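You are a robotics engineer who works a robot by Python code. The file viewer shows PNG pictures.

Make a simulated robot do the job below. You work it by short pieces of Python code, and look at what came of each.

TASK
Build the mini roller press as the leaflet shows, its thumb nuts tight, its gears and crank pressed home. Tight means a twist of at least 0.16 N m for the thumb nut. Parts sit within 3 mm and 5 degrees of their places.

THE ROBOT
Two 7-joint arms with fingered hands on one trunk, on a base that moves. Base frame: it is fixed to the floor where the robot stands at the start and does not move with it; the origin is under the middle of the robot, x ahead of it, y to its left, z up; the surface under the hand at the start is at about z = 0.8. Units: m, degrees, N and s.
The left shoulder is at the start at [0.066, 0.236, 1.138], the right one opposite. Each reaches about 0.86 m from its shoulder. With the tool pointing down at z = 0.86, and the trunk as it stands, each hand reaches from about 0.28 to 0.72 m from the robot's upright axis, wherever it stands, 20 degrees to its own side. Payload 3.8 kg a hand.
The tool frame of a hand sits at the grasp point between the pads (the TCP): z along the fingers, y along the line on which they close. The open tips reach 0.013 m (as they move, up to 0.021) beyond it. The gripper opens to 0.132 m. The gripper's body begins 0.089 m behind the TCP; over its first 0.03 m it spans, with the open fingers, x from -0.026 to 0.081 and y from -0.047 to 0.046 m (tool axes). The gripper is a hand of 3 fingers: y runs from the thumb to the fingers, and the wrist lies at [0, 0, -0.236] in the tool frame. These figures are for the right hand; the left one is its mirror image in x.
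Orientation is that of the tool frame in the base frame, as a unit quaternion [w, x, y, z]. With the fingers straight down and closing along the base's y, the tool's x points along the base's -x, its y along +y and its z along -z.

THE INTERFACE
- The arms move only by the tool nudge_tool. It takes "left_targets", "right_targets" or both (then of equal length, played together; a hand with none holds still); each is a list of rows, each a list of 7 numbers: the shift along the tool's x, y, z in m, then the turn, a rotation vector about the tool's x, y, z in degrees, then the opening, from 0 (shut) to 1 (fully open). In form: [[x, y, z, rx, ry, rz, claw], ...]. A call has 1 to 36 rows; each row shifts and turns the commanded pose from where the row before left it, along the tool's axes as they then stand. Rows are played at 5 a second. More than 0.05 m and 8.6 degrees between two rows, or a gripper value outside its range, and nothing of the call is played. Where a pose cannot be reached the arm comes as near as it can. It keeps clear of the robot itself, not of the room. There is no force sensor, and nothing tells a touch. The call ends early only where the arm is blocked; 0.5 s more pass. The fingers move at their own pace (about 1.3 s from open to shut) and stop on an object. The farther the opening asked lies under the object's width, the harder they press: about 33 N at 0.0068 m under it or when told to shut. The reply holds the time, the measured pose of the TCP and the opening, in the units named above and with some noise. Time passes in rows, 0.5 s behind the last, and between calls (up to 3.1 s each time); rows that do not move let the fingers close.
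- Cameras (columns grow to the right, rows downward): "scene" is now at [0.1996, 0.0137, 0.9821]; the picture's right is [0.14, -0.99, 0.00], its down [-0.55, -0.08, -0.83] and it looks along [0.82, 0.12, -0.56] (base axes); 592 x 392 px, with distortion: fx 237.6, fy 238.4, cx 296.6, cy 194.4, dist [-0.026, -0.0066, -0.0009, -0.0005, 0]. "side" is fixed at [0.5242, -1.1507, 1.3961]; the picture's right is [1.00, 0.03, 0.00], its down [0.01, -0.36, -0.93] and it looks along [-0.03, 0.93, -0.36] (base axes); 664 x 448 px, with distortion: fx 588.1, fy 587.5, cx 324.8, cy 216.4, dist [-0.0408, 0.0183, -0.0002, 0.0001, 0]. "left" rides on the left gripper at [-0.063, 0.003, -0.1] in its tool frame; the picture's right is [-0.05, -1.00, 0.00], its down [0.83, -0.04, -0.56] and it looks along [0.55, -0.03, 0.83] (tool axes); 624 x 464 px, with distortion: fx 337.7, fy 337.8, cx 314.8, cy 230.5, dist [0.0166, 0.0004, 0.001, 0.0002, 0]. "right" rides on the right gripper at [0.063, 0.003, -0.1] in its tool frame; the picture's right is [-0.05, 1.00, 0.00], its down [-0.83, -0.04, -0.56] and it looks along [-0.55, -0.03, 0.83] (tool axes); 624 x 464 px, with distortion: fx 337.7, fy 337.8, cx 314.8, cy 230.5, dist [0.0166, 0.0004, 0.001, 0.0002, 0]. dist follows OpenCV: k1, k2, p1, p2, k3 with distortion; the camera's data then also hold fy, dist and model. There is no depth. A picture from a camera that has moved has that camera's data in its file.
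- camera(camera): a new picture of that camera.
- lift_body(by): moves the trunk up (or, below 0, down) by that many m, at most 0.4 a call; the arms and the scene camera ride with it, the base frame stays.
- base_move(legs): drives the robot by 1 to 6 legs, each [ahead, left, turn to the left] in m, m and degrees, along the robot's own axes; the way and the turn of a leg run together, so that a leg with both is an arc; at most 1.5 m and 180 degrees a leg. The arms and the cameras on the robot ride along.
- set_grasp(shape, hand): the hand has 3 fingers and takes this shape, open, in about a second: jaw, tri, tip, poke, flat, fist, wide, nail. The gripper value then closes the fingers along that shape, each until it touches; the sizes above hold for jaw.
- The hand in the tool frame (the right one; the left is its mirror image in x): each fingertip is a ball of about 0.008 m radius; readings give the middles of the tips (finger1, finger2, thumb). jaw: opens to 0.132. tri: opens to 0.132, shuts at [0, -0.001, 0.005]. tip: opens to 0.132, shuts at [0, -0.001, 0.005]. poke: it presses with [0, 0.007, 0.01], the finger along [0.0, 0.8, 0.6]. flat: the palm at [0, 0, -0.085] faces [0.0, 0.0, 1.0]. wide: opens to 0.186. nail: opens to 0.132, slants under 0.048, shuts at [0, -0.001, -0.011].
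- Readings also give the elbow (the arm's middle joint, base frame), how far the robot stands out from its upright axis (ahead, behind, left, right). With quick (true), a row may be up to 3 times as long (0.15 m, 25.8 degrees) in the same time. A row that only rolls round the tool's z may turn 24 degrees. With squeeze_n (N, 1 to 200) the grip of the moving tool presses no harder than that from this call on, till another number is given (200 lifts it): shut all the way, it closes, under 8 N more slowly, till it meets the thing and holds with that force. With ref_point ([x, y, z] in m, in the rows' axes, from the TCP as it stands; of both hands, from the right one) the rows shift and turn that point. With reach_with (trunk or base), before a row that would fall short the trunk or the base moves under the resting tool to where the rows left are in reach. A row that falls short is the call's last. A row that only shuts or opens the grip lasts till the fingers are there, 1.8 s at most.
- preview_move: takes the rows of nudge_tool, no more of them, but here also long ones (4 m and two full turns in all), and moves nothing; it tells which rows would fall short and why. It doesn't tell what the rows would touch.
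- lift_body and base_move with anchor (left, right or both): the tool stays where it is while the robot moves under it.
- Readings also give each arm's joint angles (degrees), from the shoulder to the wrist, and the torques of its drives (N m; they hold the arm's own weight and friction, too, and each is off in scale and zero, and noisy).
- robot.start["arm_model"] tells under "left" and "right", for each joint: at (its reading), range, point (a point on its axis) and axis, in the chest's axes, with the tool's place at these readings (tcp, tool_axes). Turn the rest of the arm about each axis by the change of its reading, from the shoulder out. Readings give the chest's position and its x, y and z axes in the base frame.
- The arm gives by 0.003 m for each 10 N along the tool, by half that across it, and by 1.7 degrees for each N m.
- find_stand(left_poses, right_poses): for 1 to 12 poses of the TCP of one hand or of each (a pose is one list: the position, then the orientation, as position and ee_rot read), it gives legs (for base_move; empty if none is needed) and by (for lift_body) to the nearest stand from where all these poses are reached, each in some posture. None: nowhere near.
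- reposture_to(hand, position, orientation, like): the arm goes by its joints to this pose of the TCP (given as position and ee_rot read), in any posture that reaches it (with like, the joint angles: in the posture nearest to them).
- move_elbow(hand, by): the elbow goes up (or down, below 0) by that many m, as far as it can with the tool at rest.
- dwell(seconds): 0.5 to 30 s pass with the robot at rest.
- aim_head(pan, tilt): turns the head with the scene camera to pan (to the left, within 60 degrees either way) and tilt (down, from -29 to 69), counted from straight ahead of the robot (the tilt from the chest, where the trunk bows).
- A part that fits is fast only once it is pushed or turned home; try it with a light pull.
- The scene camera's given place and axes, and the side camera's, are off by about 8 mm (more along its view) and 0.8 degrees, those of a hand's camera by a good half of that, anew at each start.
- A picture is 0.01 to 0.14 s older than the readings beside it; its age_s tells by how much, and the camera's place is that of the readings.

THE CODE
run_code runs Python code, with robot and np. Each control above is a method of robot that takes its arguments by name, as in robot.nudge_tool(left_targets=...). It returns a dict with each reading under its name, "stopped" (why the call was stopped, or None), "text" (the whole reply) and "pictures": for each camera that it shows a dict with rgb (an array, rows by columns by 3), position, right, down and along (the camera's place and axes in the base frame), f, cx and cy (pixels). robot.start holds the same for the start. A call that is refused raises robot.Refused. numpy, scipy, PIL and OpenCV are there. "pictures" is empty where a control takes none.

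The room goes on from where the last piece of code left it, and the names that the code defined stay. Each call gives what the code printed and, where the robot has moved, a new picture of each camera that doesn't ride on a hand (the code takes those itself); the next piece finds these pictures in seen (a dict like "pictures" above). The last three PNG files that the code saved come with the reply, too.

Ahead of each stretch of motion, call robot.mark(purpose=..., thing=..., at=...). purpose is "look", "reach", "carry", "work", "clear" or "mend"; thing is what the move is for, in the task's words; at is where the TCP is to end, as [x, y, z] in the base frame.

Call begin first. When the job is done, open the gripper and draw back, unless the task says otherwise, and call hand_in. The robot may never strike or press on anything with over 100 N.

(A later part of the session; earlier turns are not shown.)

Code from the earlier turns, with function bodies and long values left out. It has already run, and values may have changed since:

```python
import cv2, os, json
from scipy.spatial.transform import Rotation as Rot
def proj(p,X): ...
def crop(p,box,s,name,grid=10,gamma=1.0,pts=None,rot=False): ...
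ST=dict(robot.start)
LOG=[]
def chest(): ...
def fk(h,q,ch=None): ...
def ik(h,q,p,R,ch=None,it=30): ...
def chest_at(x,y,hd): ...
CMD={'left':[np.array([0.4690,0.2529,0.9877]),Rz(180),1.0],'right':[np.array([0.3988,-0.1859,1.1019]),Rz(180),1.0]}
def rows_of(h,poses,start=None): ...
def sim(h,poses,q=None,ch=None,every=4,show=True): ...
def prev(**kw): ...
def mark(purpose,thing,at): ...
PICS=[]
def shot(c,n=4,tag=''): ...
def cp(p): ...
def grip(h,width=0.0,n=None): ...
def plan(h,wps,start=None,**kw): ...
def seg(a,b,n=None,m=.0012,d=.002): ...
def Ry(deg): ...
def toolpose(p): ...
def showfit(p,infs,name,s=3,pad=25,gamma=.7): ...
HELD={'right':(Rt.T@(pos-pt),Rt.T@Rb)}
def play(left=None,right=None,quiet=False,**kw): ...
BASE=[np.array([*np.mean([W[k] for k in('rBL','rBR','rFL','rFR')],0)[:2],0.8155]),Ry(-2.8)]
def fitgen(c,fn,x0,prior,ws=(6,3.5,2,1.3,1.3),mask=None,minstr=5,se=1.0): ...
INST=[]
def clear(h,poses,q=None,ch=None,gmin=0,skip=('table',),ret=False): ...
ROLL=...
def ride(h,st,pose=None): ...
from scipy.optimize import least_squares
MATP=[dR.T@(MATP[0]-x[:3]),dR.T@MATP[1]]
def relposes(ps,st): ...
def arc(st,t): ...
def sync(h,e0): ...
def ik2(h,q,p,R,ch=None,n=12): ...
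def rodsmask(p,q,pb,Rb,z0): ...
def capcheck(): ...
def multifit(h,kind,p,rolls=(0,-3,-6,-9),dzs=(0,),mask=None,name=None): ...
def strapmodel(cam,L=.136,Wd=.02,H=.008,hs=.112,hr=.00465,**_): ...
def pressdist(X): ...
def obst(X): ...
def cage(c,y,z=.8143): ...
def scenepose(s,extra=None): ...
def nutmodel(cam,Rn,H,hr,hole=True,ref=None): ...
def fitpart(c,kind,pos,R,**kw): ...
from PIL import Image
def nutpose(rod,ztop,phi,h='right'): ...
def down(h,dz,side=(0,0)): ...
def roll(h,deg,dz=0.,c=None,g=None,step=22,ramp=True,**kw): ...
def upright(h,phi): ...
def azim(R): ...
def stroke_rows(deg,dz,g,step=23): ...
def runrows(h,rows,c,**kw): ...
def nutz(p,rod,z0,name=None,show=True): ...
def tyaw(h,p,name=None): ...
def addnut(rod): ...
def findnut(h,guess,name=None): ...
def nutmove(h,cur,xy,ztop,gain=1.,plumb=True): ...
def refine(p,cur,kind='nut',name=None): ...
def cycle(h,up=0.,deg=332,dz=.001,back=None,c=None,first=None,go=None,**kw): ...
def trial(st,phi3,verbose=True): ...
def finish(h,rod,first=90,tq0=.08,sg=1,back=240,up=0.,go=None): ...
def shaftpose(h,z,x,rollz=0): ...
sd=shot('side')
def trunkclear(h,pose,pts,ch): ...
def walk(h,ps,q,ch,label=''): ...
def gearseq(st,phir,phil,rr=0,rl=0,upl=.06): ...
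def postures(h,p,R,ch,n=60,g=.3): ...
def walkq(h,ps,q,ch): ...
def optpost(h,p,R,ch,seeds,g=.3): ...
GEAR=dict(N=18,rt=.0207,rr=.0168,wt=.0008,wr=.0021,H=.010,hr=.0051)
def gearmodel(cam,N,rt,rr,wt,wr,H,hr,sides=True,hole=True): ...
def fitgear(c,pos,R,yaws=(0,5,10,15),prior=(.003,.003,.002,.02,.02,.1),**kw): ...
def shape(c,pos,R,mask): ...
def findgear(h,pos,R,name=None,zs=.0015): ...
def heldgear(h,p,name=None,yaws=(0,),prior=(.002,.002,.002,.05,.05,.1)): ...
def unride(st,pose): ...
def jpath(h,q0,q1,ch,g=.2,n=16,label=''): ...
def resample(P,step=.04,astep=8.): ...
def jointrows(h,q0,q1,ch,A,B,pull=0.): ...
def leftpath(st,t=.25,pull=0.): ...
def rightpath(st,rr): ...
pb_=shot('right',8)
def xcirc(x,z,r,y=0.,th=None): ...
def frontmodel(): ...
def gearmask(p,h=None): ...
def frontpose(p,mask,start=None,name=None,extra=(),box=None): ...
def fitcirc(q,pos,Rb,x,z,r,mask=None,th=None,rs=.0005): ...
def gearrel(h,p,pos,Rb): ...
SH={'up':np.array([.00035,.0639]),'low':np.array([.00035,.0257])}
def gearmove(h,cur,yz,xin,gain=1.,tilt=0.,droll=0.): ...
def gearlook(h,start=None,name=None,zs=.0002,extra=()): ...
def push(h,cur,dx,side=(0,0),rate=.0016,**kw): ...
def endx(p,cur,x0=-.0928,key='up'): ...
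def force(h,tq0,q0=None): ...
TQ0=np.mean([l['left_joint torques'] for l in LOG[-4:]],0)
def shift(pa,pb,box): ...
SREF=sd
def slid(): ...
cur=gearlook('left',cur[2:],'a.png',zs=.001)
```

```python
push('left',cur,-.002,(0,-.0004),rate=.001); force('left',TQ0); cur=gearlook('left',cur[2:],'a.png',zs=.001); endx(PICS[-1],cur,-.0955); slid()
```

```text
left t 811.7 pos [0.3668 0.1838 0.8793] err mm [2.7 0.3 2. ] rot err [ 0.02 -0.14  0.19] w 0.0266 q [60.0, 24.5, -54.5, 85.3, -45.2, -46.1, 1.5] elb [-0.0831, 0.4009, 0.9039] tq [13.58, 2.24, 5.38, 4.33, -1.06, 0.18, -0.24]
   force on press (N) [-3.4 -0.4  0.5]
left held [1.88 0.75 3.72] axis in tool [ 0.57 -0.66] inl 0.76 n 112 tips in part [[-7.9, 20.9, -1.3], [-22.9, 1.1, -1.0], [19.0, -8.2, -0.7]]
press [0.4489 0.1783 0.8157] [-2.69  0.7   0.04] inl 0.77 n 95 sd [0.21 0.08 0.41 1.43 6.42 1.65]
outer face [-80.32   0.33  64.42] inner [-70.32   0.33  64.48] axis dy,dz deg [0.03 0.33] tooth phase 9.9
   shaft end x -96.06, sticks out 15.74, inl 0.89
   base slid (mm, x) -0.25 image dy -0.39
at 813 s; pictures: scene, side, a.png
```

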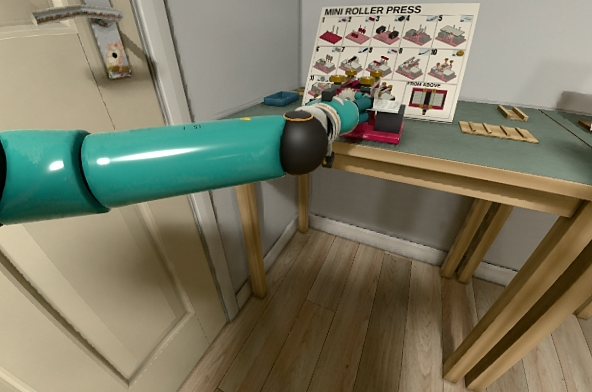

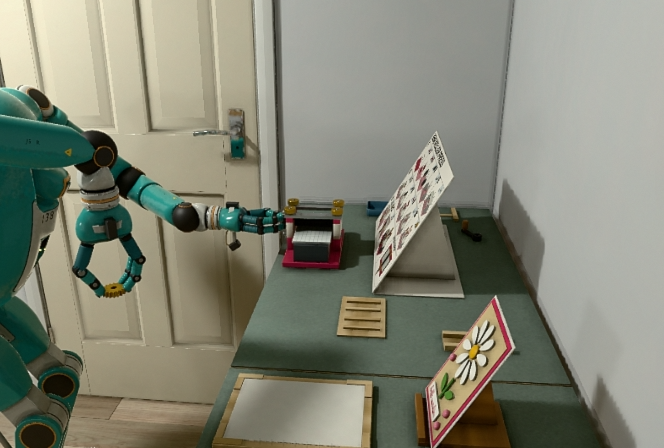

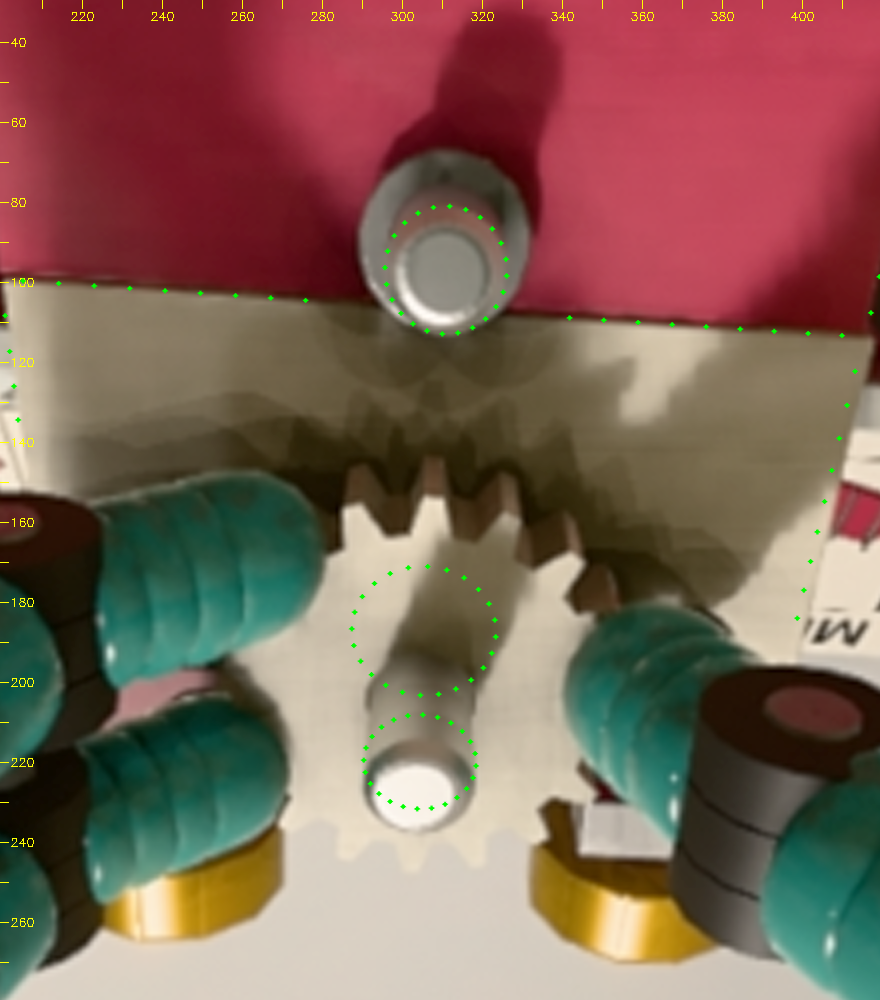

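```python
print(ROLL); print(MATP)
s=shot('side',8); o=np.hstack([crop(SREF,(265,190,355,275),7,None,gamma=.7),crop(s,(265,190,355,275),7,None,gamma=.7)]); Image.fromarray(o).save('b.png')
L=[pp for pp in PICS if pp['cam']=='left' and pp.get('t',0)>774]
def matedge(p):
    q,pos,Rb,inf=frontpose(p,gearmask(p)); out=[]
    for s in(-1,1):
        def fn(v):
            S=[seg((-.044+v[0],s*.06,.048),(-.044+v[0],s*.092,.048),d=.002)]; X=np.vstack([a for a,b in S]); T=np.vstack([b for a,b in S]); return pos+X@Rb.T,T@Rb.T
        v,i=fitgen(q,fn,np.zeros(1),(.004,),ws=(3,2,1.3),mask=None,minstr=2); out.append(round(-44+v[0]*1000,2))
    print(p['t'],'mat front edge',out); return proj(q,pos+np.array([[-.044,s*y,z] for s in(-1,1) for y in(.06,.08,.095) for z in(.042,.048)])@Rb.T)
o=np.vstack([crop(pp,(60,70,580,170),2.4,None,pts=matedge(pp)) for pp in(L[1],L[6],L[-1])]); Image.fromarray(o).save('a.png')
```

```text
{'steel': {'R': 0.0159, 'Lb': 0.0938, 'rs': 0.005, 'xb': 0.0667, 'xc': 0.065, 'xf': 0.0775}, 'black': {'R': 0.0158, 'Lb': 0.0938, 'rs': 0.005, 'xb': 0.0667, 'xc': 0.065, 'xf': 0.0928}}
[array([ 0.0004, -0.0001,  0.0474]), array([[ 0.0029,  1.    ,  0.0029],
       [-1.    ,  0.0029, -0.0012],
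       [-0.0012, -0.0029,  1.    ]])]
press [0.45   0.1777 0.8152] [-2.87  0.37  0.16] inl 0.75 n 104 sd [0.26 0.09 0.47 1.58 7.49 2.06]
776.2 mat front edge [np.float64(-42.71), np.float64(-42.84)]
press [0.4478 0.1785 0.8153] [-2.74  0.16  0.02] inl 0.73 n 94 sd [0.21 0.07 0.48 1.5  7.7  1.53]
786.7 mat front edge [np.float64(-42.11), np.float64(-42.5)]
press [0.4491 0.1783 0.8162] [-2.69  0.26  0.05] inl 0.75 n 95 sd [0.21 0.08 0.46 1.44 7.35 1.57]
811.7 mat front edge [np.float64(-41.85), np.float64(-43.13)]
at 817 s; pictures: b.png, a.png
```

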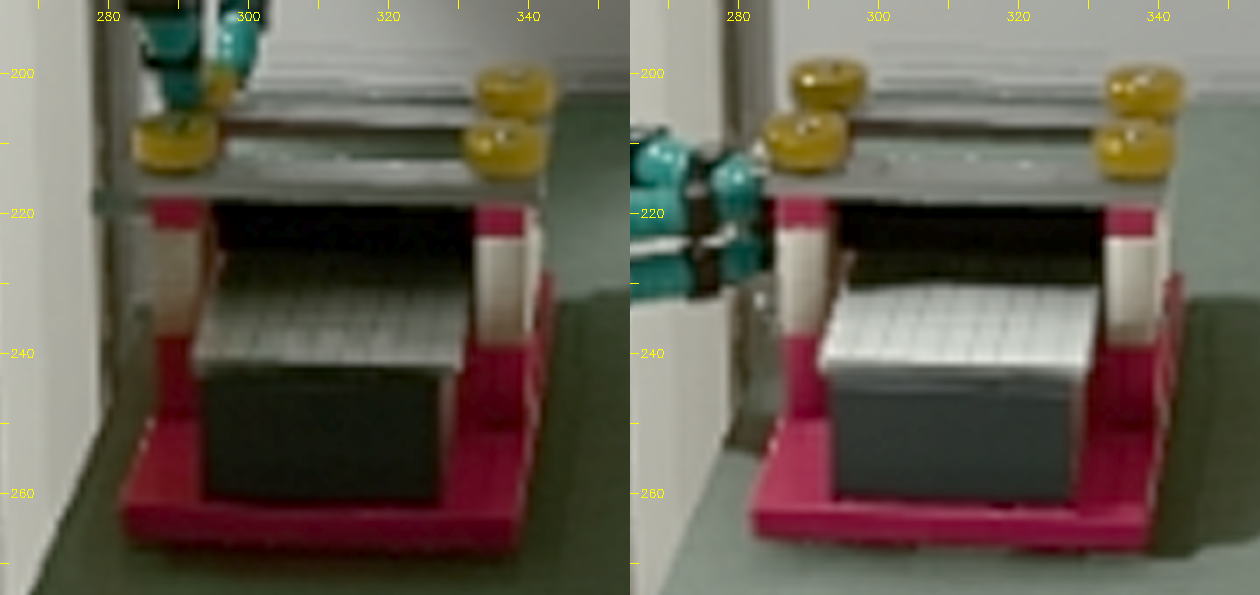

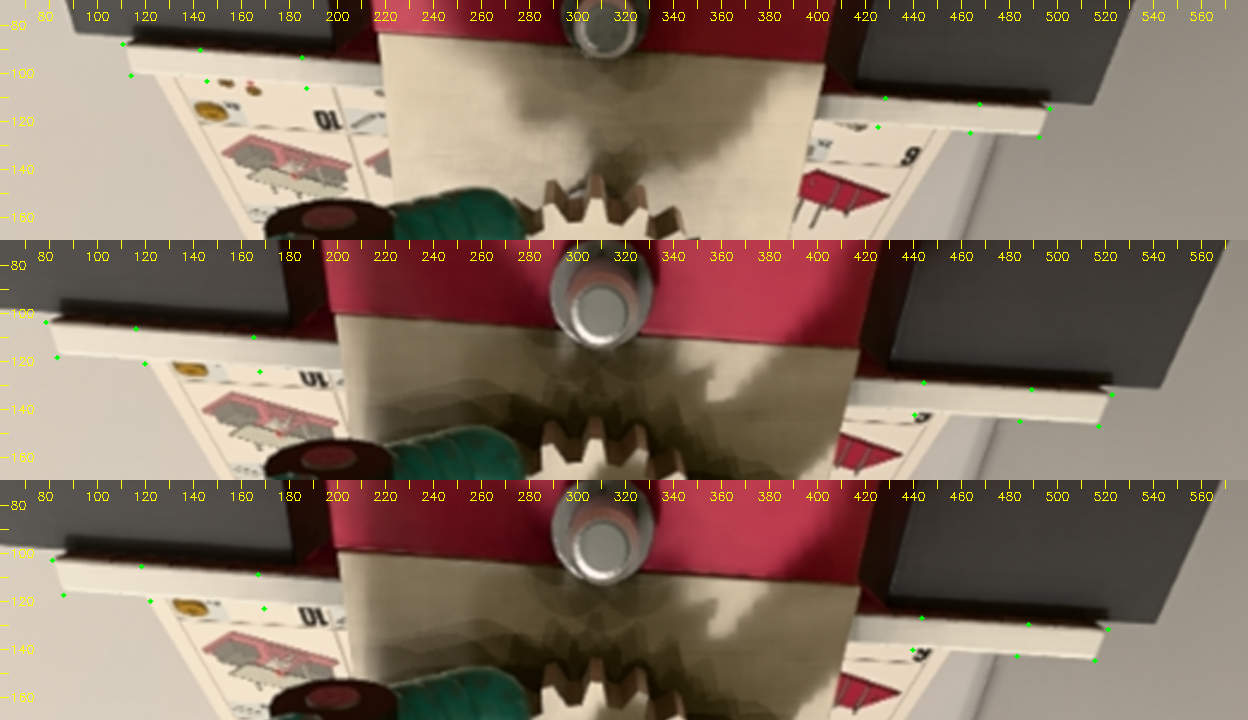

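```python
push('left',cur,.0075,(0,.0002),rate=.002); force('left',TQ0); cur=gearlook('left',cur[2:],'a.png',zs=.001); endx(PICS[-1],cur)
```

```text
left t 821.0 pos [0.3698 0.1835 0.8791] err mm [-1.8  0.4  1.6] rot err [ 0.02 -0.15  0.03] w 0.0274 q [60.4, 24.1, -54.4, 84.0, -45.5, -45.4, 2.1] elb [-0.0809, 0.3959, 0.902] tq [16.41, 3.33, 7.07, 3.54, -1.1, 0.25, -0.28]
   force on press (N) [ 6.3 -0.5  1.1]
left held [2.14 0.47 3.1 ] axis in tool [ 0.49 -0.66] inl 0.74 n 113 tips in part [[-7.3, 20.4, -1.8], [-23.2, 1.5, -1.3], [21.0, -9.1, -1.4]]
press [0.4475 0.1779 0.8149] [-2.68  0.62  0.05] inl 0.76 n 94 sd [0.2  0.08 0.41 1.43 6.47 1.57]
outer face [-76.79   0.72  64.19] inner [-66.79   0.72  64.24] axis dy,dz deg [-0.03  0.27] tooth phase 9.9
   shaft end x -92.69, sticks out 15.90, inl 0.86
at 821 s; pictures: scene, side, a.png
```

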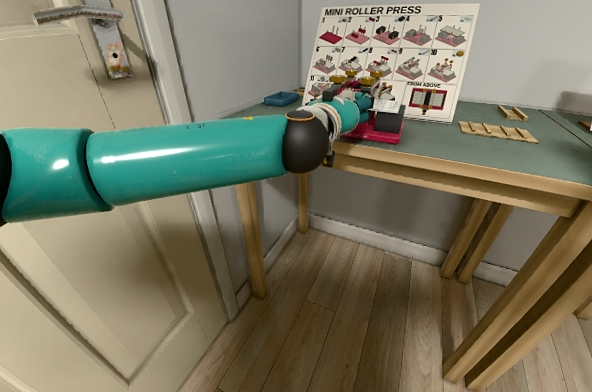

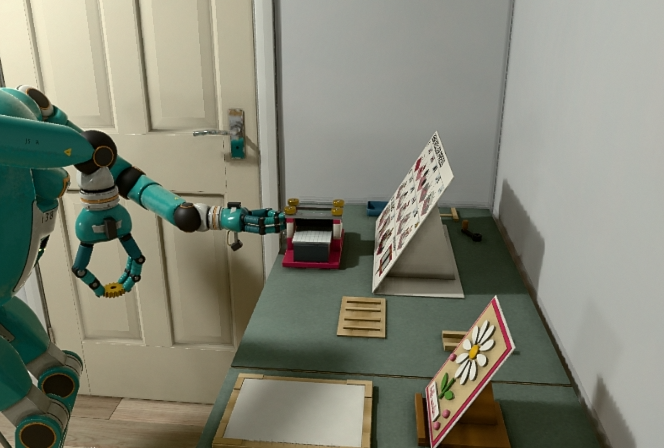

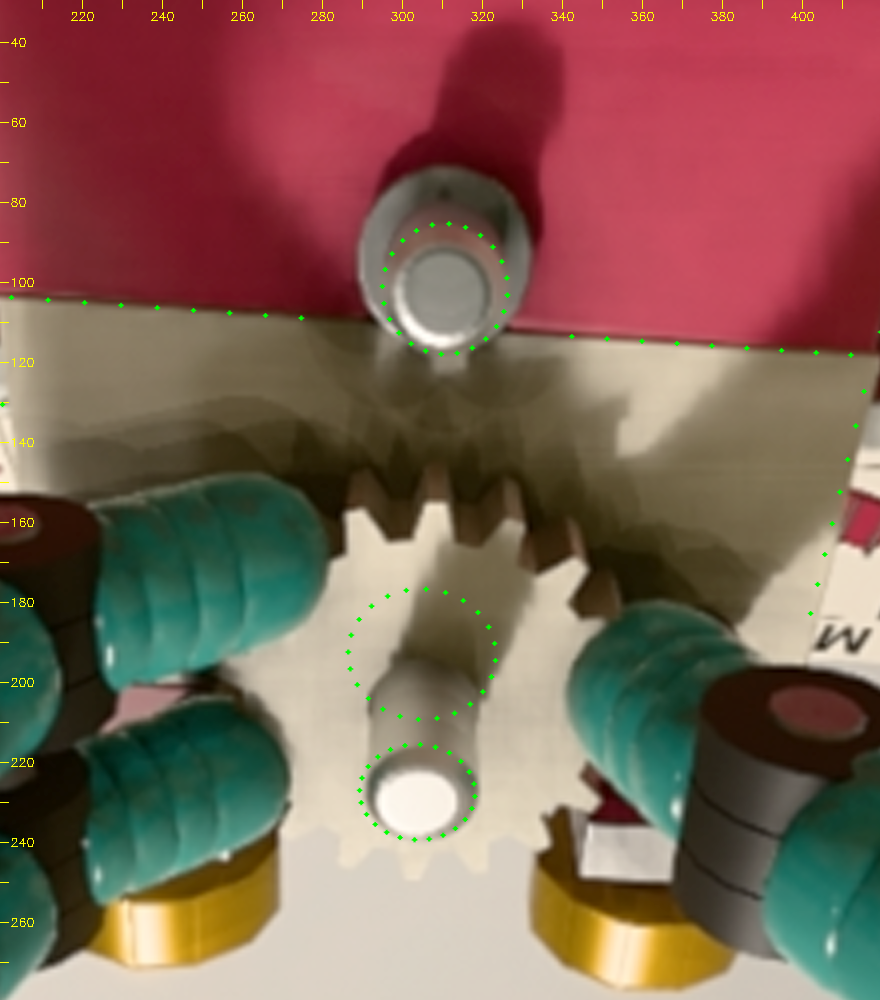

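```python
def toolx(p,cur):
    pt,Rt=toolpose(p); v=cur[3].T@(pt-cur[2]); print('   tool in press',np.round(v*1000,2)); return v
toolx(PICS[-1],cur)
push('left',cur,-.0100,(0,-.0004),rate=.002); force('left',TQ0); cur=gearlook('left',cur[2:],'a.png',zs=.0003); endx(PICS[-1],cur,-.096); toolx(PICS[-1],cur); slid()
```

```text
tool in press [-79.87   1.12  62.  ]
left t 825.7 pos [0.3655 0.1841 0.8772] err mm [3.9 0.5 0.1] rot err [ 0.1  -0.15  0.27] w 0.0268 q [59.7, 24.5, -54.3, 85.5, -45.4, -46.1, 1.3] elb [-0.0853, 0.4006, 0.902] tq [12.4, 1.87, 4.9, 4.4, -1.18, 0.18, -0.15]
   force on press (N) [-6.8 -0.3  0.5]
left held [1.41 0.41 3.25] axis in tool [ 0.61 -0.88] inl 0.60 n 114 tips in part [[-7.9, 20.6, -3.3], [-23.6, 1.0, -1.2], [20.5, -9.8, -1.1]]
press [0.448  0.1782 0.8144] [-2.7   0.68 -0.05] inl 0.78 n 94 sd [0.21 0.08 0.42 1.46 6.6  1.63]
outer face [-81.33   0.96  63.14] inner [-71.33   0.94  63.15] axis dy,dz deg [-0.12  0.1 ] tooth phase 9.9
   shaft end x -96.70, sticks out 15.37, inl 0.86
   tool in press [-84.57   1.3   61.69]
   base slid (mm, x) -0.48 image dy -0.35
at 827 s; pictures: scene, side, a.png
```

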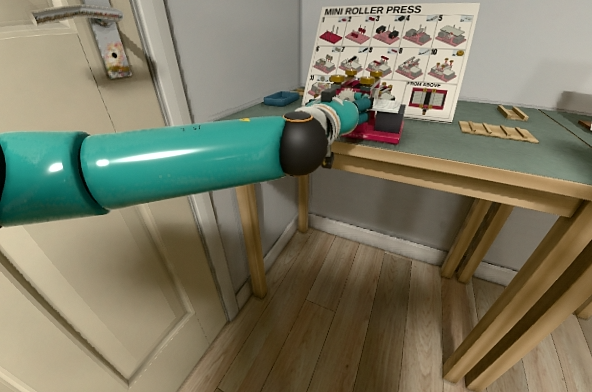

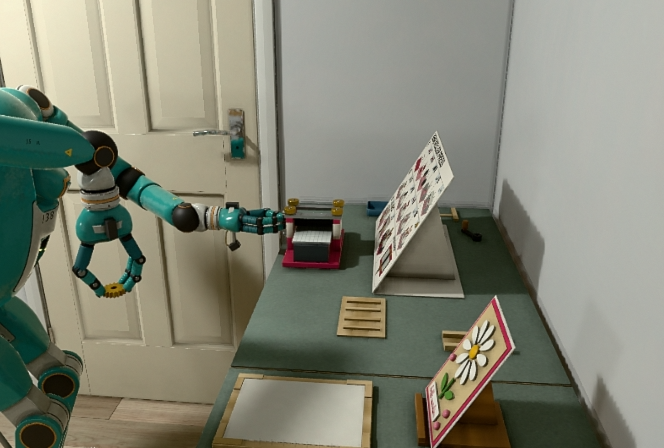

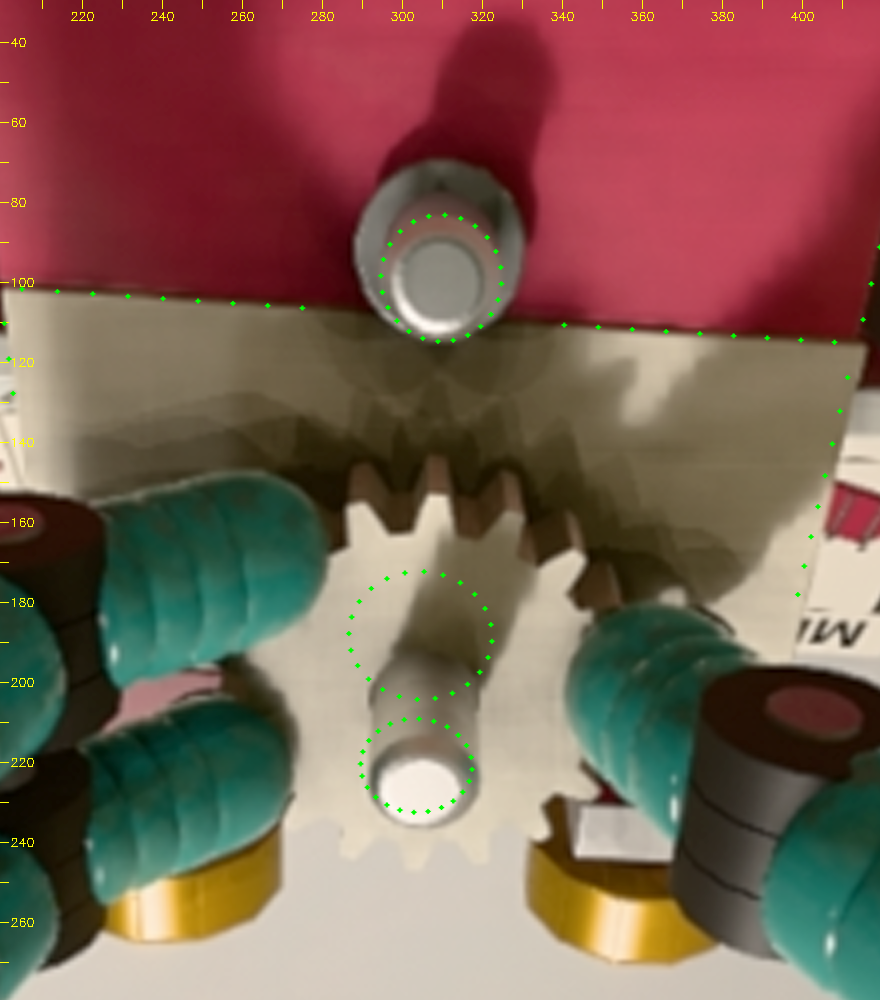

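```python
push('left',cur,.0095,(0,.0003),rate=.0025); force('left',TQ0); cur=gearlook('left',cur[2:],zs=.0003); endx(PICS[-1],cur); toolx(PICS[-1],cur)
def robotframe(X):
    x0,y0,h0=ST['robot x, y, heading']; return (np.atleast_2d(X)-[x0,y0,0])@Ry(h0)
for q in[(0,25,-20,45,-45,-20,0),(10,30,-30,40,-45,-20,0),(5,35,-20,50,-45,-15,0),(-5,35,-20,60,-45,-15,0)]:
    p_,R_,pts,_=fk('left',q); print(q,'elbow',robotframe(pts[3])[0].round(2),'wrist',robotframe(pts[5])[0].round(2),'tcp',robotframe(p_)[0].round(2),'trunk %.0f'%(1000*trunkclear('left',(p_,R_,.3),pts,chest())))
```

```text
left t 831.3 pos [0.3693 0.1817 0.8782] err mm [-1.8 -1.4  0.8] rot err [ 0.1  -0.15  0.11] w 0.0268 q [60.9, 24.4, -55.2, 84.2, -45.1, -46.0, 2.4] elb [-0.0807, 0.3998, 0.9035] tq [16.64, 2.25, 7.19, 3.55, -1.12, 0.43, -0.17]
   force on press (N) [ 7.8 -1.4  1.1]
left held [2.04 0.46 3.21] axis in tool [ 0.61 -0.81] inl 0.75 n 113 tips in part [[-7.6, 21.1, -3.3], [-23.3, 1.4, -1.2], [20.9, -9.2, -1.2]]
press [0.4475 0.1791 0.8144] [-2.66  0.7   0.03] inl 0.76 n 93 sd [0.2  0.07 0.41 1.42 6.59 1.57]
outer face [-77.19   0.32  64.47] inner [-67.19   0.29  64.5 ] axis dy,dz deg [-0.15  0.16] tooth phase 10.0
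   shaft end x -93.06, sticks out 15.87, inl 0.92
   tool in press [-80.38   0.71  62.38]
(0, 25, -20, 45, -45, -20, 0) elbow [-0.03  0.37  0.84] wrist [0.06 0.41 0.55] tcp [0.12 0.51 0.35] trunk 120
(10, 30, -30, 40, -45, -20, 0) elbow [0.03 0.39 0.83] wrist [0.13 0.43 0.56] tcp [0.21 0.53 0.36] trunk 143
(5, 35, -20, 50, -45, -15, 0) elbow [0.01 0.42 0.85] wrist [0.14 0.48 0.59] tcp [0.25 0.57 0.41] trunk 162
(-5, 35, -20, 60, -45, -15, 0) elbow [-0.05  0.42  0.87] wrist [0.08 0.46 0.6 ] tcp [0.18 0.54 0.4 ] trunk 158
at 832 s; pictures: scene, side
```

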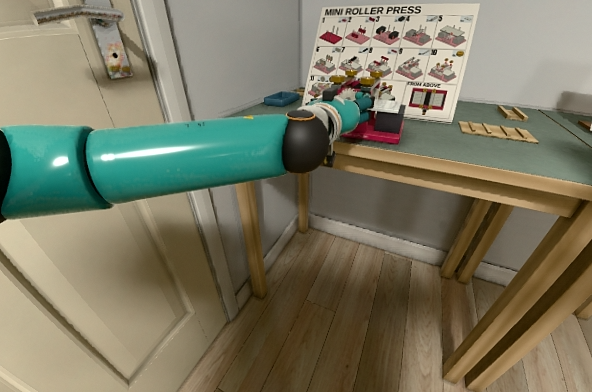

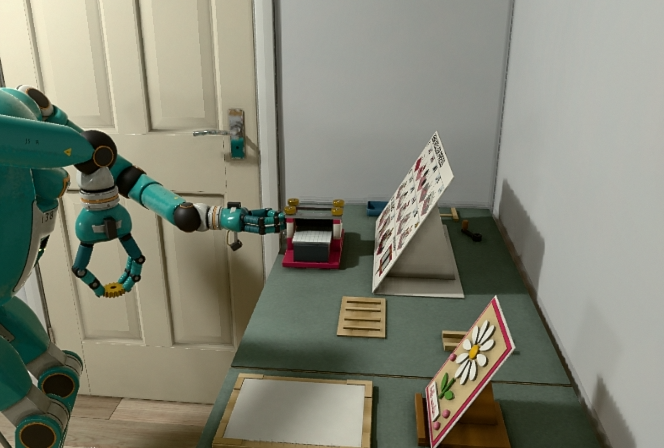

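```python
def cost(q):
    p_,R_,pts,_=fk('left',q); e,w,t=robotframe(pts[3])[0],robotframe(pts[5])[0],robotframe(p_)[0]
    return np.r_[(t-[.17,.33,.40])*30,(w[1]-.33)*30,(e[1]-.33)*20,(q[5]+25)/20,(q[4]+45)/30,q[6]/30,max(0,.06-trunkclear('left',(p_,R_,.3),pts,chest()))*100]
qH=least_squares(cost,[0,15,-20,50,-45,-25,0]).x; pH,RHang,pts,_=fk('left',qH); print(qH.round(),'elbow',robotframe(pts[3])[0].round(2),'wrist',robotframe(pts[5])[0].round(2),'tcp',robotframe(pH)[0].round(2),'trunk %.0f'%(1000*trunkclear('left',(pH,RHang,.3),pts,chest())),pH)
stD=(.19,.08,63)
for t in(0,.25,.5,.75,1): a=arc(stD,t); print(np.round(a,2),end=' '); walk('left',[ride('left',a,(pH,RHang,.2))],qH,chest_at(*a))
p0,R0,g=CMD['left']; gO=.05/.132; back=(p0-BASE[1][:,0]*.05,R0,gO)
ps1=plan('left',[back[:2]],start=(p0,R0,gO),step=.02,ease=False); qb=sim('left',ps1,show=False)[-1][0]
ps2=[(a,b,.25) for a,b,c in jointrows('left',qb,qH,chest(),back,(pH,RHang))]; psL=ps1+ps2
print(np.round([a[0] for a in psL[::2]],2).tolist()); walk('left',psL[2:],qb,chest(),'L'); prev(left=psL)
qR=np.array(ST['right_joint angles']); pa,Ra=shaftpose('right',.0257,-.110,180-10); pa=pa-Ra@(HELD['right'][0]*[1,1,0])
q,e,pts=ik('right',(70,10,-71,67,-40,-87,12),pa,Ra,chest(),it=150); psR=jointrows('right',qR,q,chest(),CMD['right'],(pa,Ra),.6)
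print(q.round(),np.round([a[0] for a in psR[::2]],2).tolist()); walk('right',psR,qR,chest(),'R'); print(len(psL),len(psR))
```

```text
[-13.  19. -18.  75. -42. -14.   0.] elbow [-0.11  0.34  0.85] wrist [0.05 0.32 0.6 ] tcp [0.17 0.34 0.4 ] trunk 93 [-0.2078  0.4063  0.4   ]
[-0.29  0.04 13.6 ]  trunk 93 margin [ 53.  42. 129.  69. 122. 101. 172.] left n 1 ikerr 0.0000 q end [-13.  19. -18.  75. -42. -14.   0.] elbow [-0.48   0.346  0.855] {}
[-0.17  0.01 25.95]  trunk 93 margin [ 53.  42. 129.  69. 122. 101. 172.] left n 1 ikerr 0.0000 q end [-13.  19. -18.  75. -42. -14.   0.] elbow [-0.42   0.27   0.855] {}
[-0.05  0.01 38.3 ]  trunk 93 margin [ 53.  42. 129.  69. 122. 101. 172.] left n 1 ikerr 0.0000 q end [-13.  19. -18.  75. -42. -14.   0.] elbow [-0.345  0.209  0.855] {}
[ 0.08  0.03 50.65]  trunk 93 margin [ 53.  42. 129.  69. 122. 101. 172.] left n 1 ikerr 0.0000 q end [-13.  19. -18.  75. -42. -14.   0.] elbow [-0.259  0.164  0.855] {}
[ 0.19  0.08 63.  ]  trunk 93 margin [ 53.  42. 129.  69. 122. 101. 172.] left n 1 ikerr 0.0000 q end [-13.  19. -18.  75. -42. -14.   0.] elbow [-0.166  0.139  0.855] {}
[[0.35, 0.18, 0.88], [0.32, 0.19, 0.88], [0.31, 0.21, 0.83], [0.28, 0.24, 0.76], [0.25, 0.27, 0.69], [0.21, 0.29, 0.63], [0.16, 0.32, 0.58], [0.1, 0.34, 0.53], [0.04, 0.36, 0.49], [-0.03, 0.38, 0.45], [-0.1, 0.39, 0.43], [-0.18, 0.4, 0.41], [-0.21, 0.41, 0.4]]
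L trunk 166 margin [ 67.  51.  90.  48. 114.  64. 127.] left n 23 ikerr 0.0001 q end [  1.  40. -56.  76. -50. -35.  45.] elbow [-0.419  0.452  0.867] {'hand-press': (26, 1)}
every row is in reach
[ 71.  12. -73.  69. -38. -89.   3.] [[0.14, -0.26, 0.92], [0.19, -0.22, 0.9], [0.24, -0.16, 0.87], [0.28, -0.1, 0.85], [0.31, -0.03, 0.84], [0.33, 0.04, 0.83], [0.34, 0.11, 0.83], [0.34, 0.17, 0.84]]
R trunk 151 margin [ 82.  34.  48.  14.  64.  13. 152.] right n 16 ikerr 0.0000 q end [ 88.  13. -99.  69. -11. -97.  20.] elbow [ 0.098 -0.061  0.997] {'hand-rods': (32, 13), 'hand-press': (16, 14)}
25 16
at 835 s; pictures: scene, side
```

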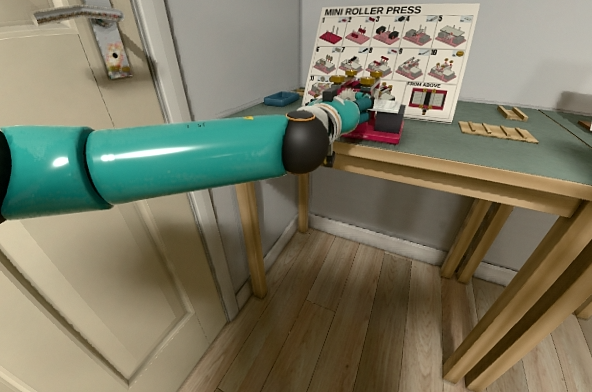

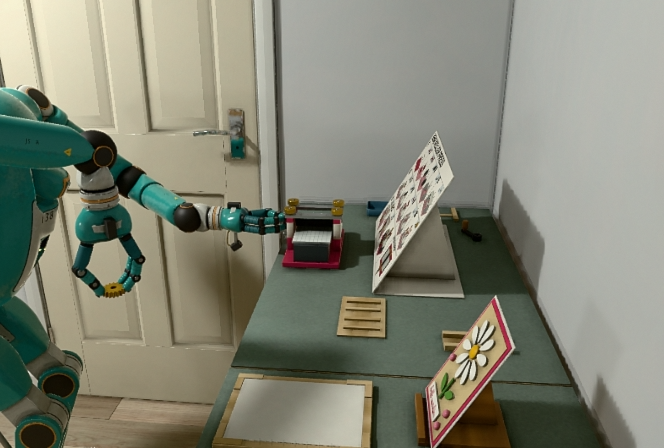

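```python
INST.append((np.array([-.077,-.021,.043]),np.array([-.067,.021,.085])))
pa,Ra=shaftpose('right',.0257,-.115,170); pa=pa-Ra@(HELD['right'][0]*[1,1,0])-np.array([0,.002,-.001])
psR=jointrows('right',qR,q,chest(),CMD['right'],(pa,Ra),.6); n=len(psR)
psR=[(a+np.array([-.022,0,.02])*np.sin(np.pi*min(1,(k+1)/(n-1)))**2*((k+1)/n),b,c) for k,(a,b,c) in enumerate(psR)]
clear('right',psR,skip=()); print(np.abs(np.array(rows_of('right',psR))).max(0))
psR2=[CMD['right']]*4+psR; psR2+=[psR2[-1]]*(len(psL)-len(psR2))
r=prev(right=psR2,left=psL)
if 'every row' in r['text']:
    mark('clear','white gear',pH); grip('left',.05,12)
    mark('carry','brass gear',shaftpose('right',.0257,-.08)[0])
    play(left=psL,right=psR2)
    pr=shot('right'); crop(pr,(0,0,624,464),2,'a.png',grid=20,gamma=.8); heldgear('right',pr,prior=(.003,.003,.003,.1,.1,.1))
```

```text
right n 16 ikerr 0.0000 q end [  88.   13. -100.   70.  -10.  -98.   21.] elbow [ 0.1   -0.062  0.999] {'hand-table': (25, 12), 'hand-rods': (37, 13), 'hand-press': (20, 15)}
[0.0067 0.0386 0.0137 2.2113 7.1884 4.5263 0.    ]
every row is in reach
width 0.0528 tips [[-0.0114, 0.0389, 0.005], [0.0123, 0.0332, 0.0055], [0.0006, -0.0338, 0.0036]]
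left t 845.0 pos [-0.2042  0.4066  0.397 ] err mm [ 3.6  0.3 -3. ] rot err [ 0.27 -0.54  0.24] w 0.0322 q [1.3, 38.7, -55.9, 74.5, -51.7, -35.2, 46.1] elb [-0.4171, 0.447, 0.864] tq [-3.64, 6.67, 1.26, 2.5, -0.24, -0.39, -0.23]
right t 845.0 pos [0.3342 0.1872 0.842 ] err mm [-0.4  5.8 -0.2] rot err [ 0.42 -0.16  0.06] w 0.0273 q [88.7, 12.1, -100.3, 68.8, -9.8, -97.5, 21.4] elb [0.0971, -0.0563, 0.9995] tq [14.39, 3.46, 3.69, 1.17, -1.08, -0.51, 0.08]
right held [-0.43  0.01  4.96] axis in tool [-1.21 -1.87] inl 0.91 n 124 tips in part [[3.3, 24.1, -0.7], [21.9, 7.8, -0.4], [-15.0, -17.8, 1.3]]
at 845 s; pictures: scene, side, a.png
```

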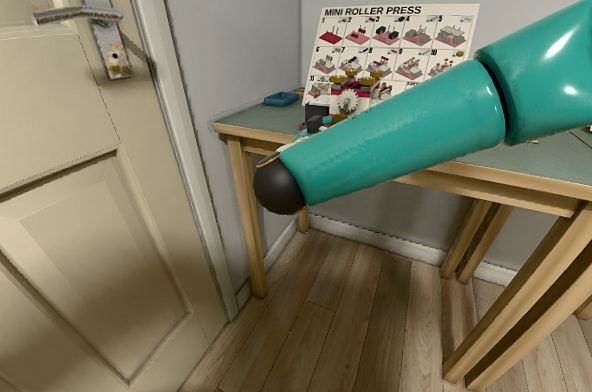

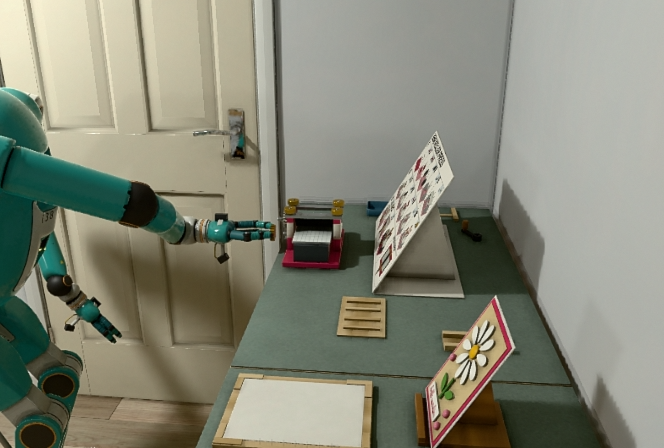

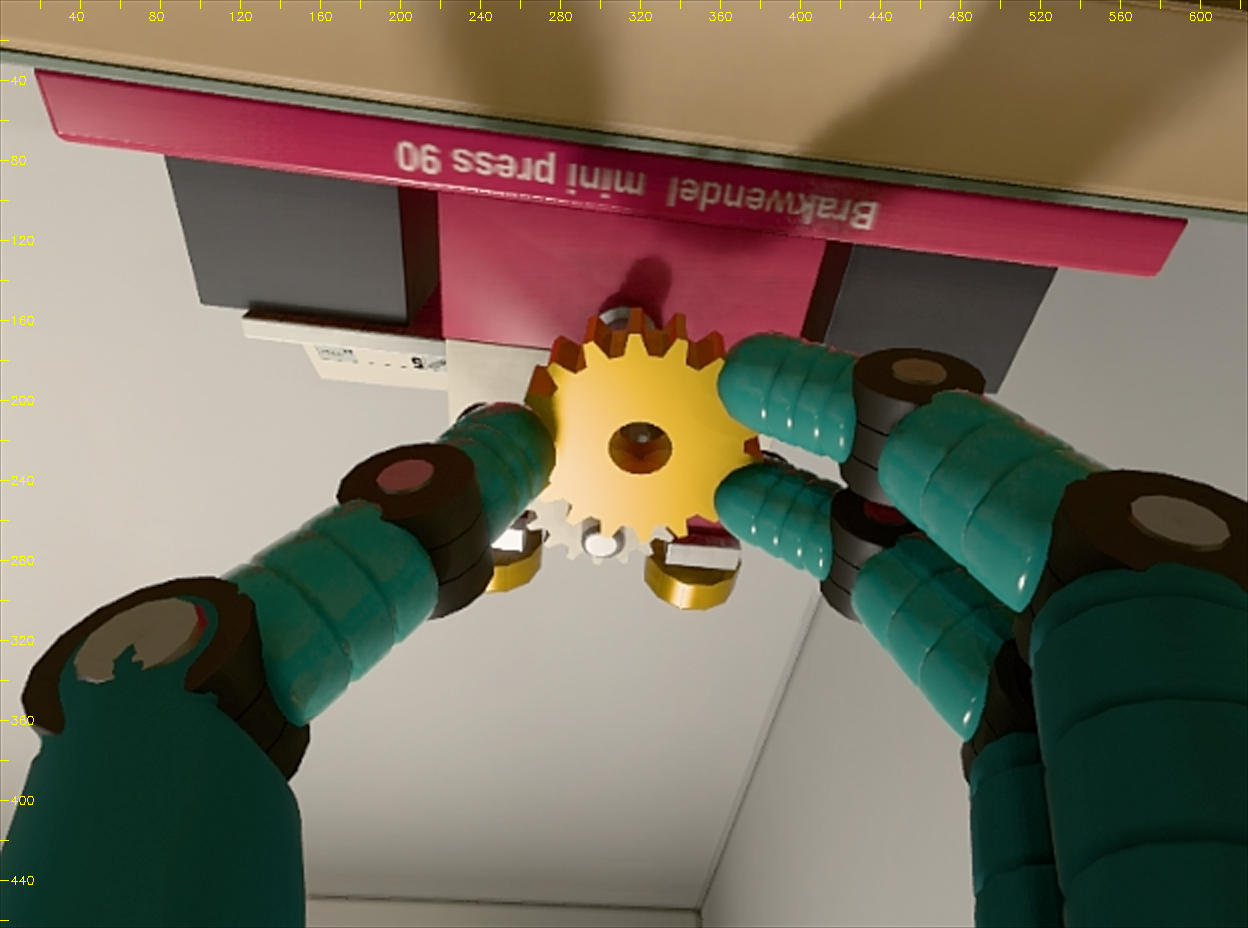

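```python
_frontmodel=frontmodel
def frontmodel():
    X,T=_frontmodel(); ok=~((X[:,0]>-.05)&(X[:,2]<.012))&(X[:,2]<.069)
    S=[(X[ok],T[ok]),seg((-.065,-.045,0),(-.065,.045,0),d=.006)]+[seg((-.065,s*.11,-.010),(-.065,s*.11,-.002),d=.002) for s in(-1,1)]
    return np.vstack([s[0] for s in S]),np.vstack([s[1] for s in S])
o=np.hstack([crop(pb_,(255,145,395,280),4,None),crop(pr,(255,145,395,280),4,None)]); Image.fromarray(o).save('c.png')
HELD['right']=(np.array([-.0007,0,.0042]),HELD['right'][1]); heldgear('right',pr,prior=(.001,.002,.0003,.02,.02,.1))
q,pos,Rb,inf=frontpose(pr,gearmask(pr),name='a.png'); cur=gearrel('right',pr,pos,Rb)
fitcirc(q,pos,Rb,-.0667,.0257,.0075,None,np.radians(np.arange(225,316,6.)),.0001); fitcirc(q,pos,Rb,-.0928,.0639,.00354,None,np.radians(np.arange(0,360,10.)),.0003)
RG=np.array([[0,0,-1],[1,0,0],[0,-1,0.]])  # gear frame -> press frame, z toward the robot
def gearphase(p,pos,Rb,c,ph0,mask,name=None):
    q=cp(p); best=None
    for d in(0,-5,5,10):
        R0=Rot.from_euler('x',ph0+d,degrees=True).as_matrix()@RG; X,T=gearmodel(np.zeros(3),**GEAR,sides=False,hole=False)
        def fn(v): R=Rb@Rot.from_rotvec([v[3],0,0]).as_matrix()@R0; return pos+Rb@(np.array(c)+v[:3])+X@R.T,T@R.T
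        v,i=fitgen(q,fn,np.zeros(4),(.001,.0005,.0005,.05),ws=(3,2,1.3,1.3),mask=mask,minstr=2.5); sc=i['inl']-np.median(np.abs(i['r'][i['ok']]))*.5
        if best is None or sc>best[0]: best=(sc,v,i,ph0+d+np.degrees(v[3]))
    sc,v,i,ph=best; print('gear at',np.round((np.array(c)+v[:3])*1000,2),'phase %.1f'%(ph%20),'inl %.2f n %d'%(i['inl'],i['n']))
    if name: showfit(q,[i],name,7,pad=15)
    return ph%20
phW=gearphase(pr,pos,Rb,(-.0768,.00035,.0639),10,gearmask(pr),'b.png')
```

```text
right held [-0.08  0.02  4.38] axis in tool [-1.52 -1.91] inl 0.90 n 123 tips in part [[3.5, 23.8, -1.3], [22.1, 7.5, -1.0], [-14.8, -18.0, 0.8]]
press [0.4499 0.1784 0.8167] [-2.67 -0.09  0.04] inl 0.74 n 89 sd [0.17 0.1  0.46 1.45 6.87 2.32]
outer face [-111.33    3.35   25.7 ] inner [-101.34    3.67   25.41] axis dy,dz deg [ 1.8  -1.67] tooth phase 0.3
circle x -66.7: y 0.55 z 26.05 r 7.50 inl 0.88 n 16
circle x -92.8: y -0.16 z 63.48 r 3.46 inl 0.89 n 36
gear at [-76.43   0.25  63.86] phase 9.6 inl 0.92 n 38
at 845 s; pictures: c.png, a.png, b.png
```

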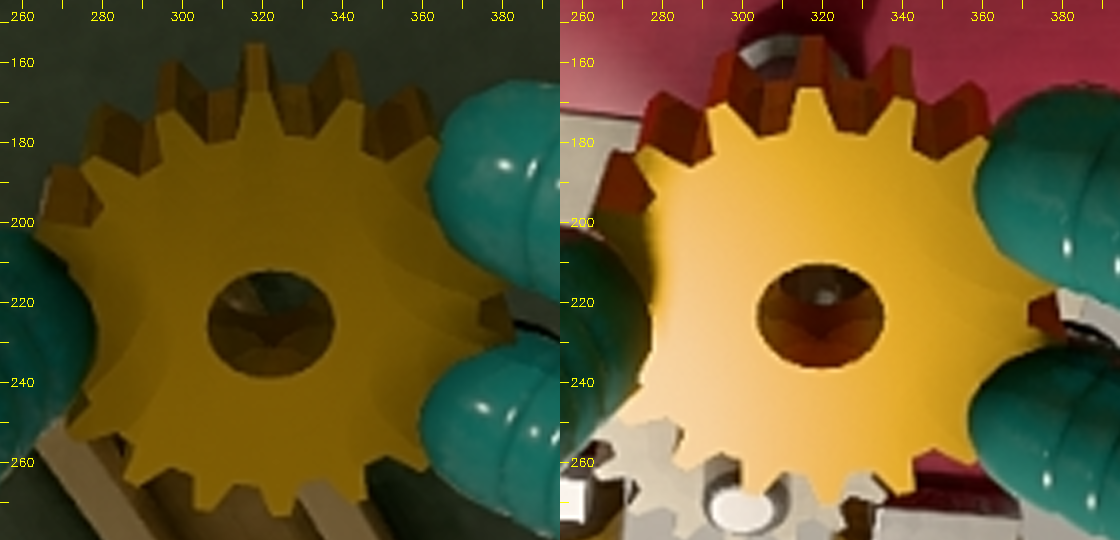

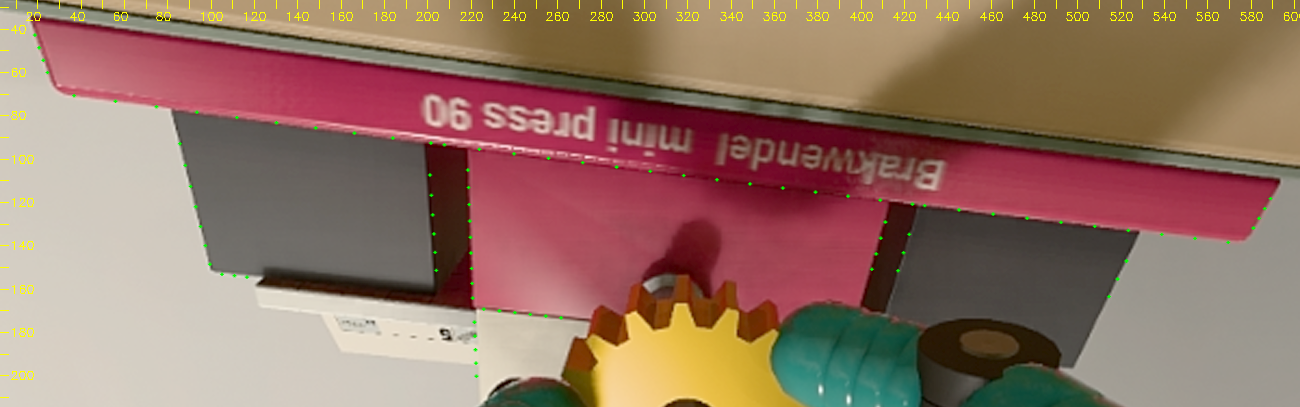

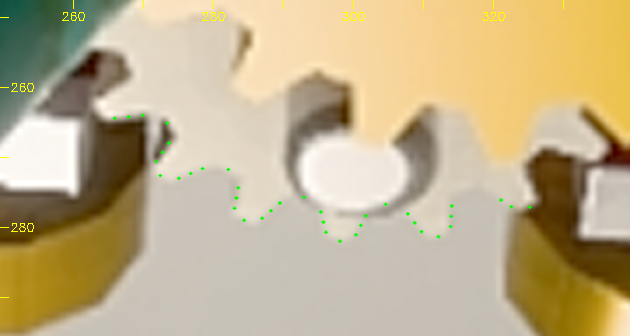

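```python
SH['low']=np.array([.00035,.0258])
def gearlook(h,start=None,name=None,zs=.0002,extra=()):
    p=shot(h); heldgear(h,p,prior=(.001,.002,zs,.015,.015,.1)); q,pos,Rb,inf=frontpose(p,gearmask(p),start=start,extra=extra); cur=gearrel(h,p,pos,Rb)
    if name:
        C=[xcirc(-.0775,SH['low'][1],.00354,SH['low'][0]),xcirc(-.0928,SH['up'][1],.00354,SH['up'][0])]
        crop(p,(200,100,440,330),4,name,pts=np.vstack([inf['uv'],proj(q,pos+np.vstack([c[0] for c in C])@Rb.T)]),gamma=.85)
    return cur
pa,Ra=gearmove('right',cur,SH['low'],-.0805,gain=.9,tilt=.7)
play(right=plan('right',[(pa,Ra)],step=.008)); cur=gearlook('right',cur[2:],'a.png')
```

```text
right t 846.2 pos [0.354  0.1834 0.8416] err mm [-1.3  5.7 -0.7] rot err [ 0.04 -0.   -0.14] w 0.0292 q [88.4, 11.0, -99.9, 62.9, -10.1, -94.5, 21.7] elb [0.0925, -0.0506, 0.9959] tq [14.86, 4.21, 3.58, 0.84, -1.03, -0.5, 0.04]
right held [-0.3   0.25  4.36] axis in tool [-1.11 -1.23] inl 0.88 n 120 tips in part [[4.1, 24.4, 0.5], [21.8, 7.5, -0.8], [-15.1, -18.1, 0.5]]
press [0.4507 0.1778 0.8158] [-2.62 -0.14  0.05] inl 0.76 n 70 sd [0.3  0.13 0.63 1.45 8.79 2.29]
outer face [-90.58   1.    25.34] inner [-80.58   0.97  25.27] axis dy,dz deg [-0.16 -0.37] tooth phase 0.3
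at 846 s; pictures: scene, side, a.png
```

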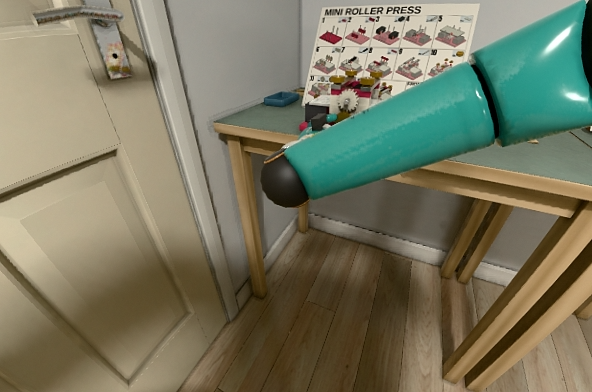

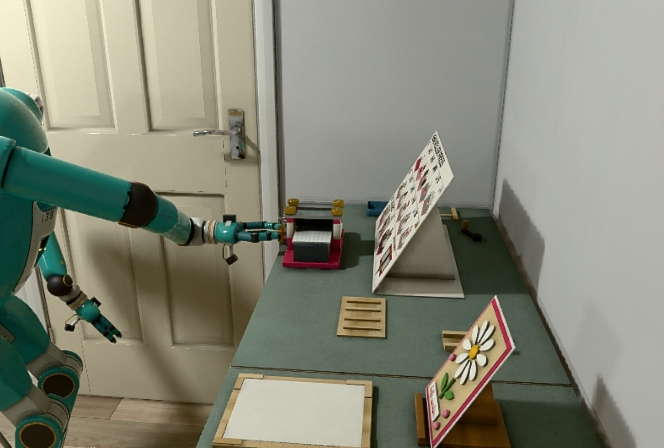

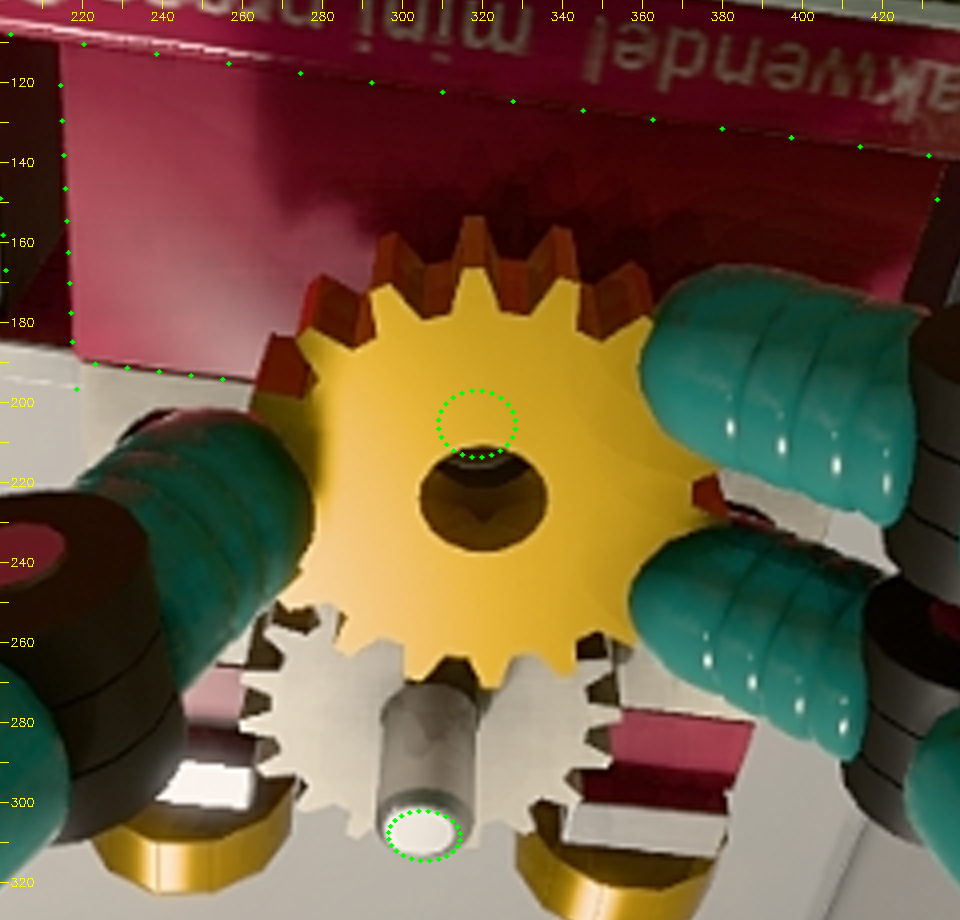

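```python
push('right',cur,.0075,(-.0005,.0004),rate=.0013); cur=gearlook('right',cur[2:],'a.png',zs=.0005); toolx(PICS[-1],cur)
TQR=np.mean([l['right_joint torques'] for l in LOG[-2:]],0)
```

```text
right t 847.6 pos [0.362  0.1821 0.8416] err mm [-0.8  5.2 -1.1] rot err [ 0.35 -0.32  0.05] w 0.0294 q [88.5, 11.0, -99.9, 61.6, -10.4, -93.4, 22.0] elb [0.0925, -0.0506, 0.9959] tq [15.33, 4.16, 3.68, 0.9, -1.14, -0.63, 0.01]
right held [-0.27  0.28  4.33] axis in tool [-1.35 -0.83] inl 0.93 n 119 tips in part [[4.0, 24.4, 0.5], [21.8, 7.5, -0.7], [-15.0, -18.2, 0.3]]
press [0.4497 0.1786 0.8167] [-2.74  0.03  0.08] inl 0.79 n 66 sd [0.27 0.11 0.62 1.4  8.59 2.02]
outer face [-83.76   0.21  26.45] inner [-73.76   0.11  26.46] axis dy,dz deg [-0.54  0.06] tooth phase 0.6
   tool in press [-88.09  -0.03  26.12]
at 848 s; pictures: scene, side, a.png
```

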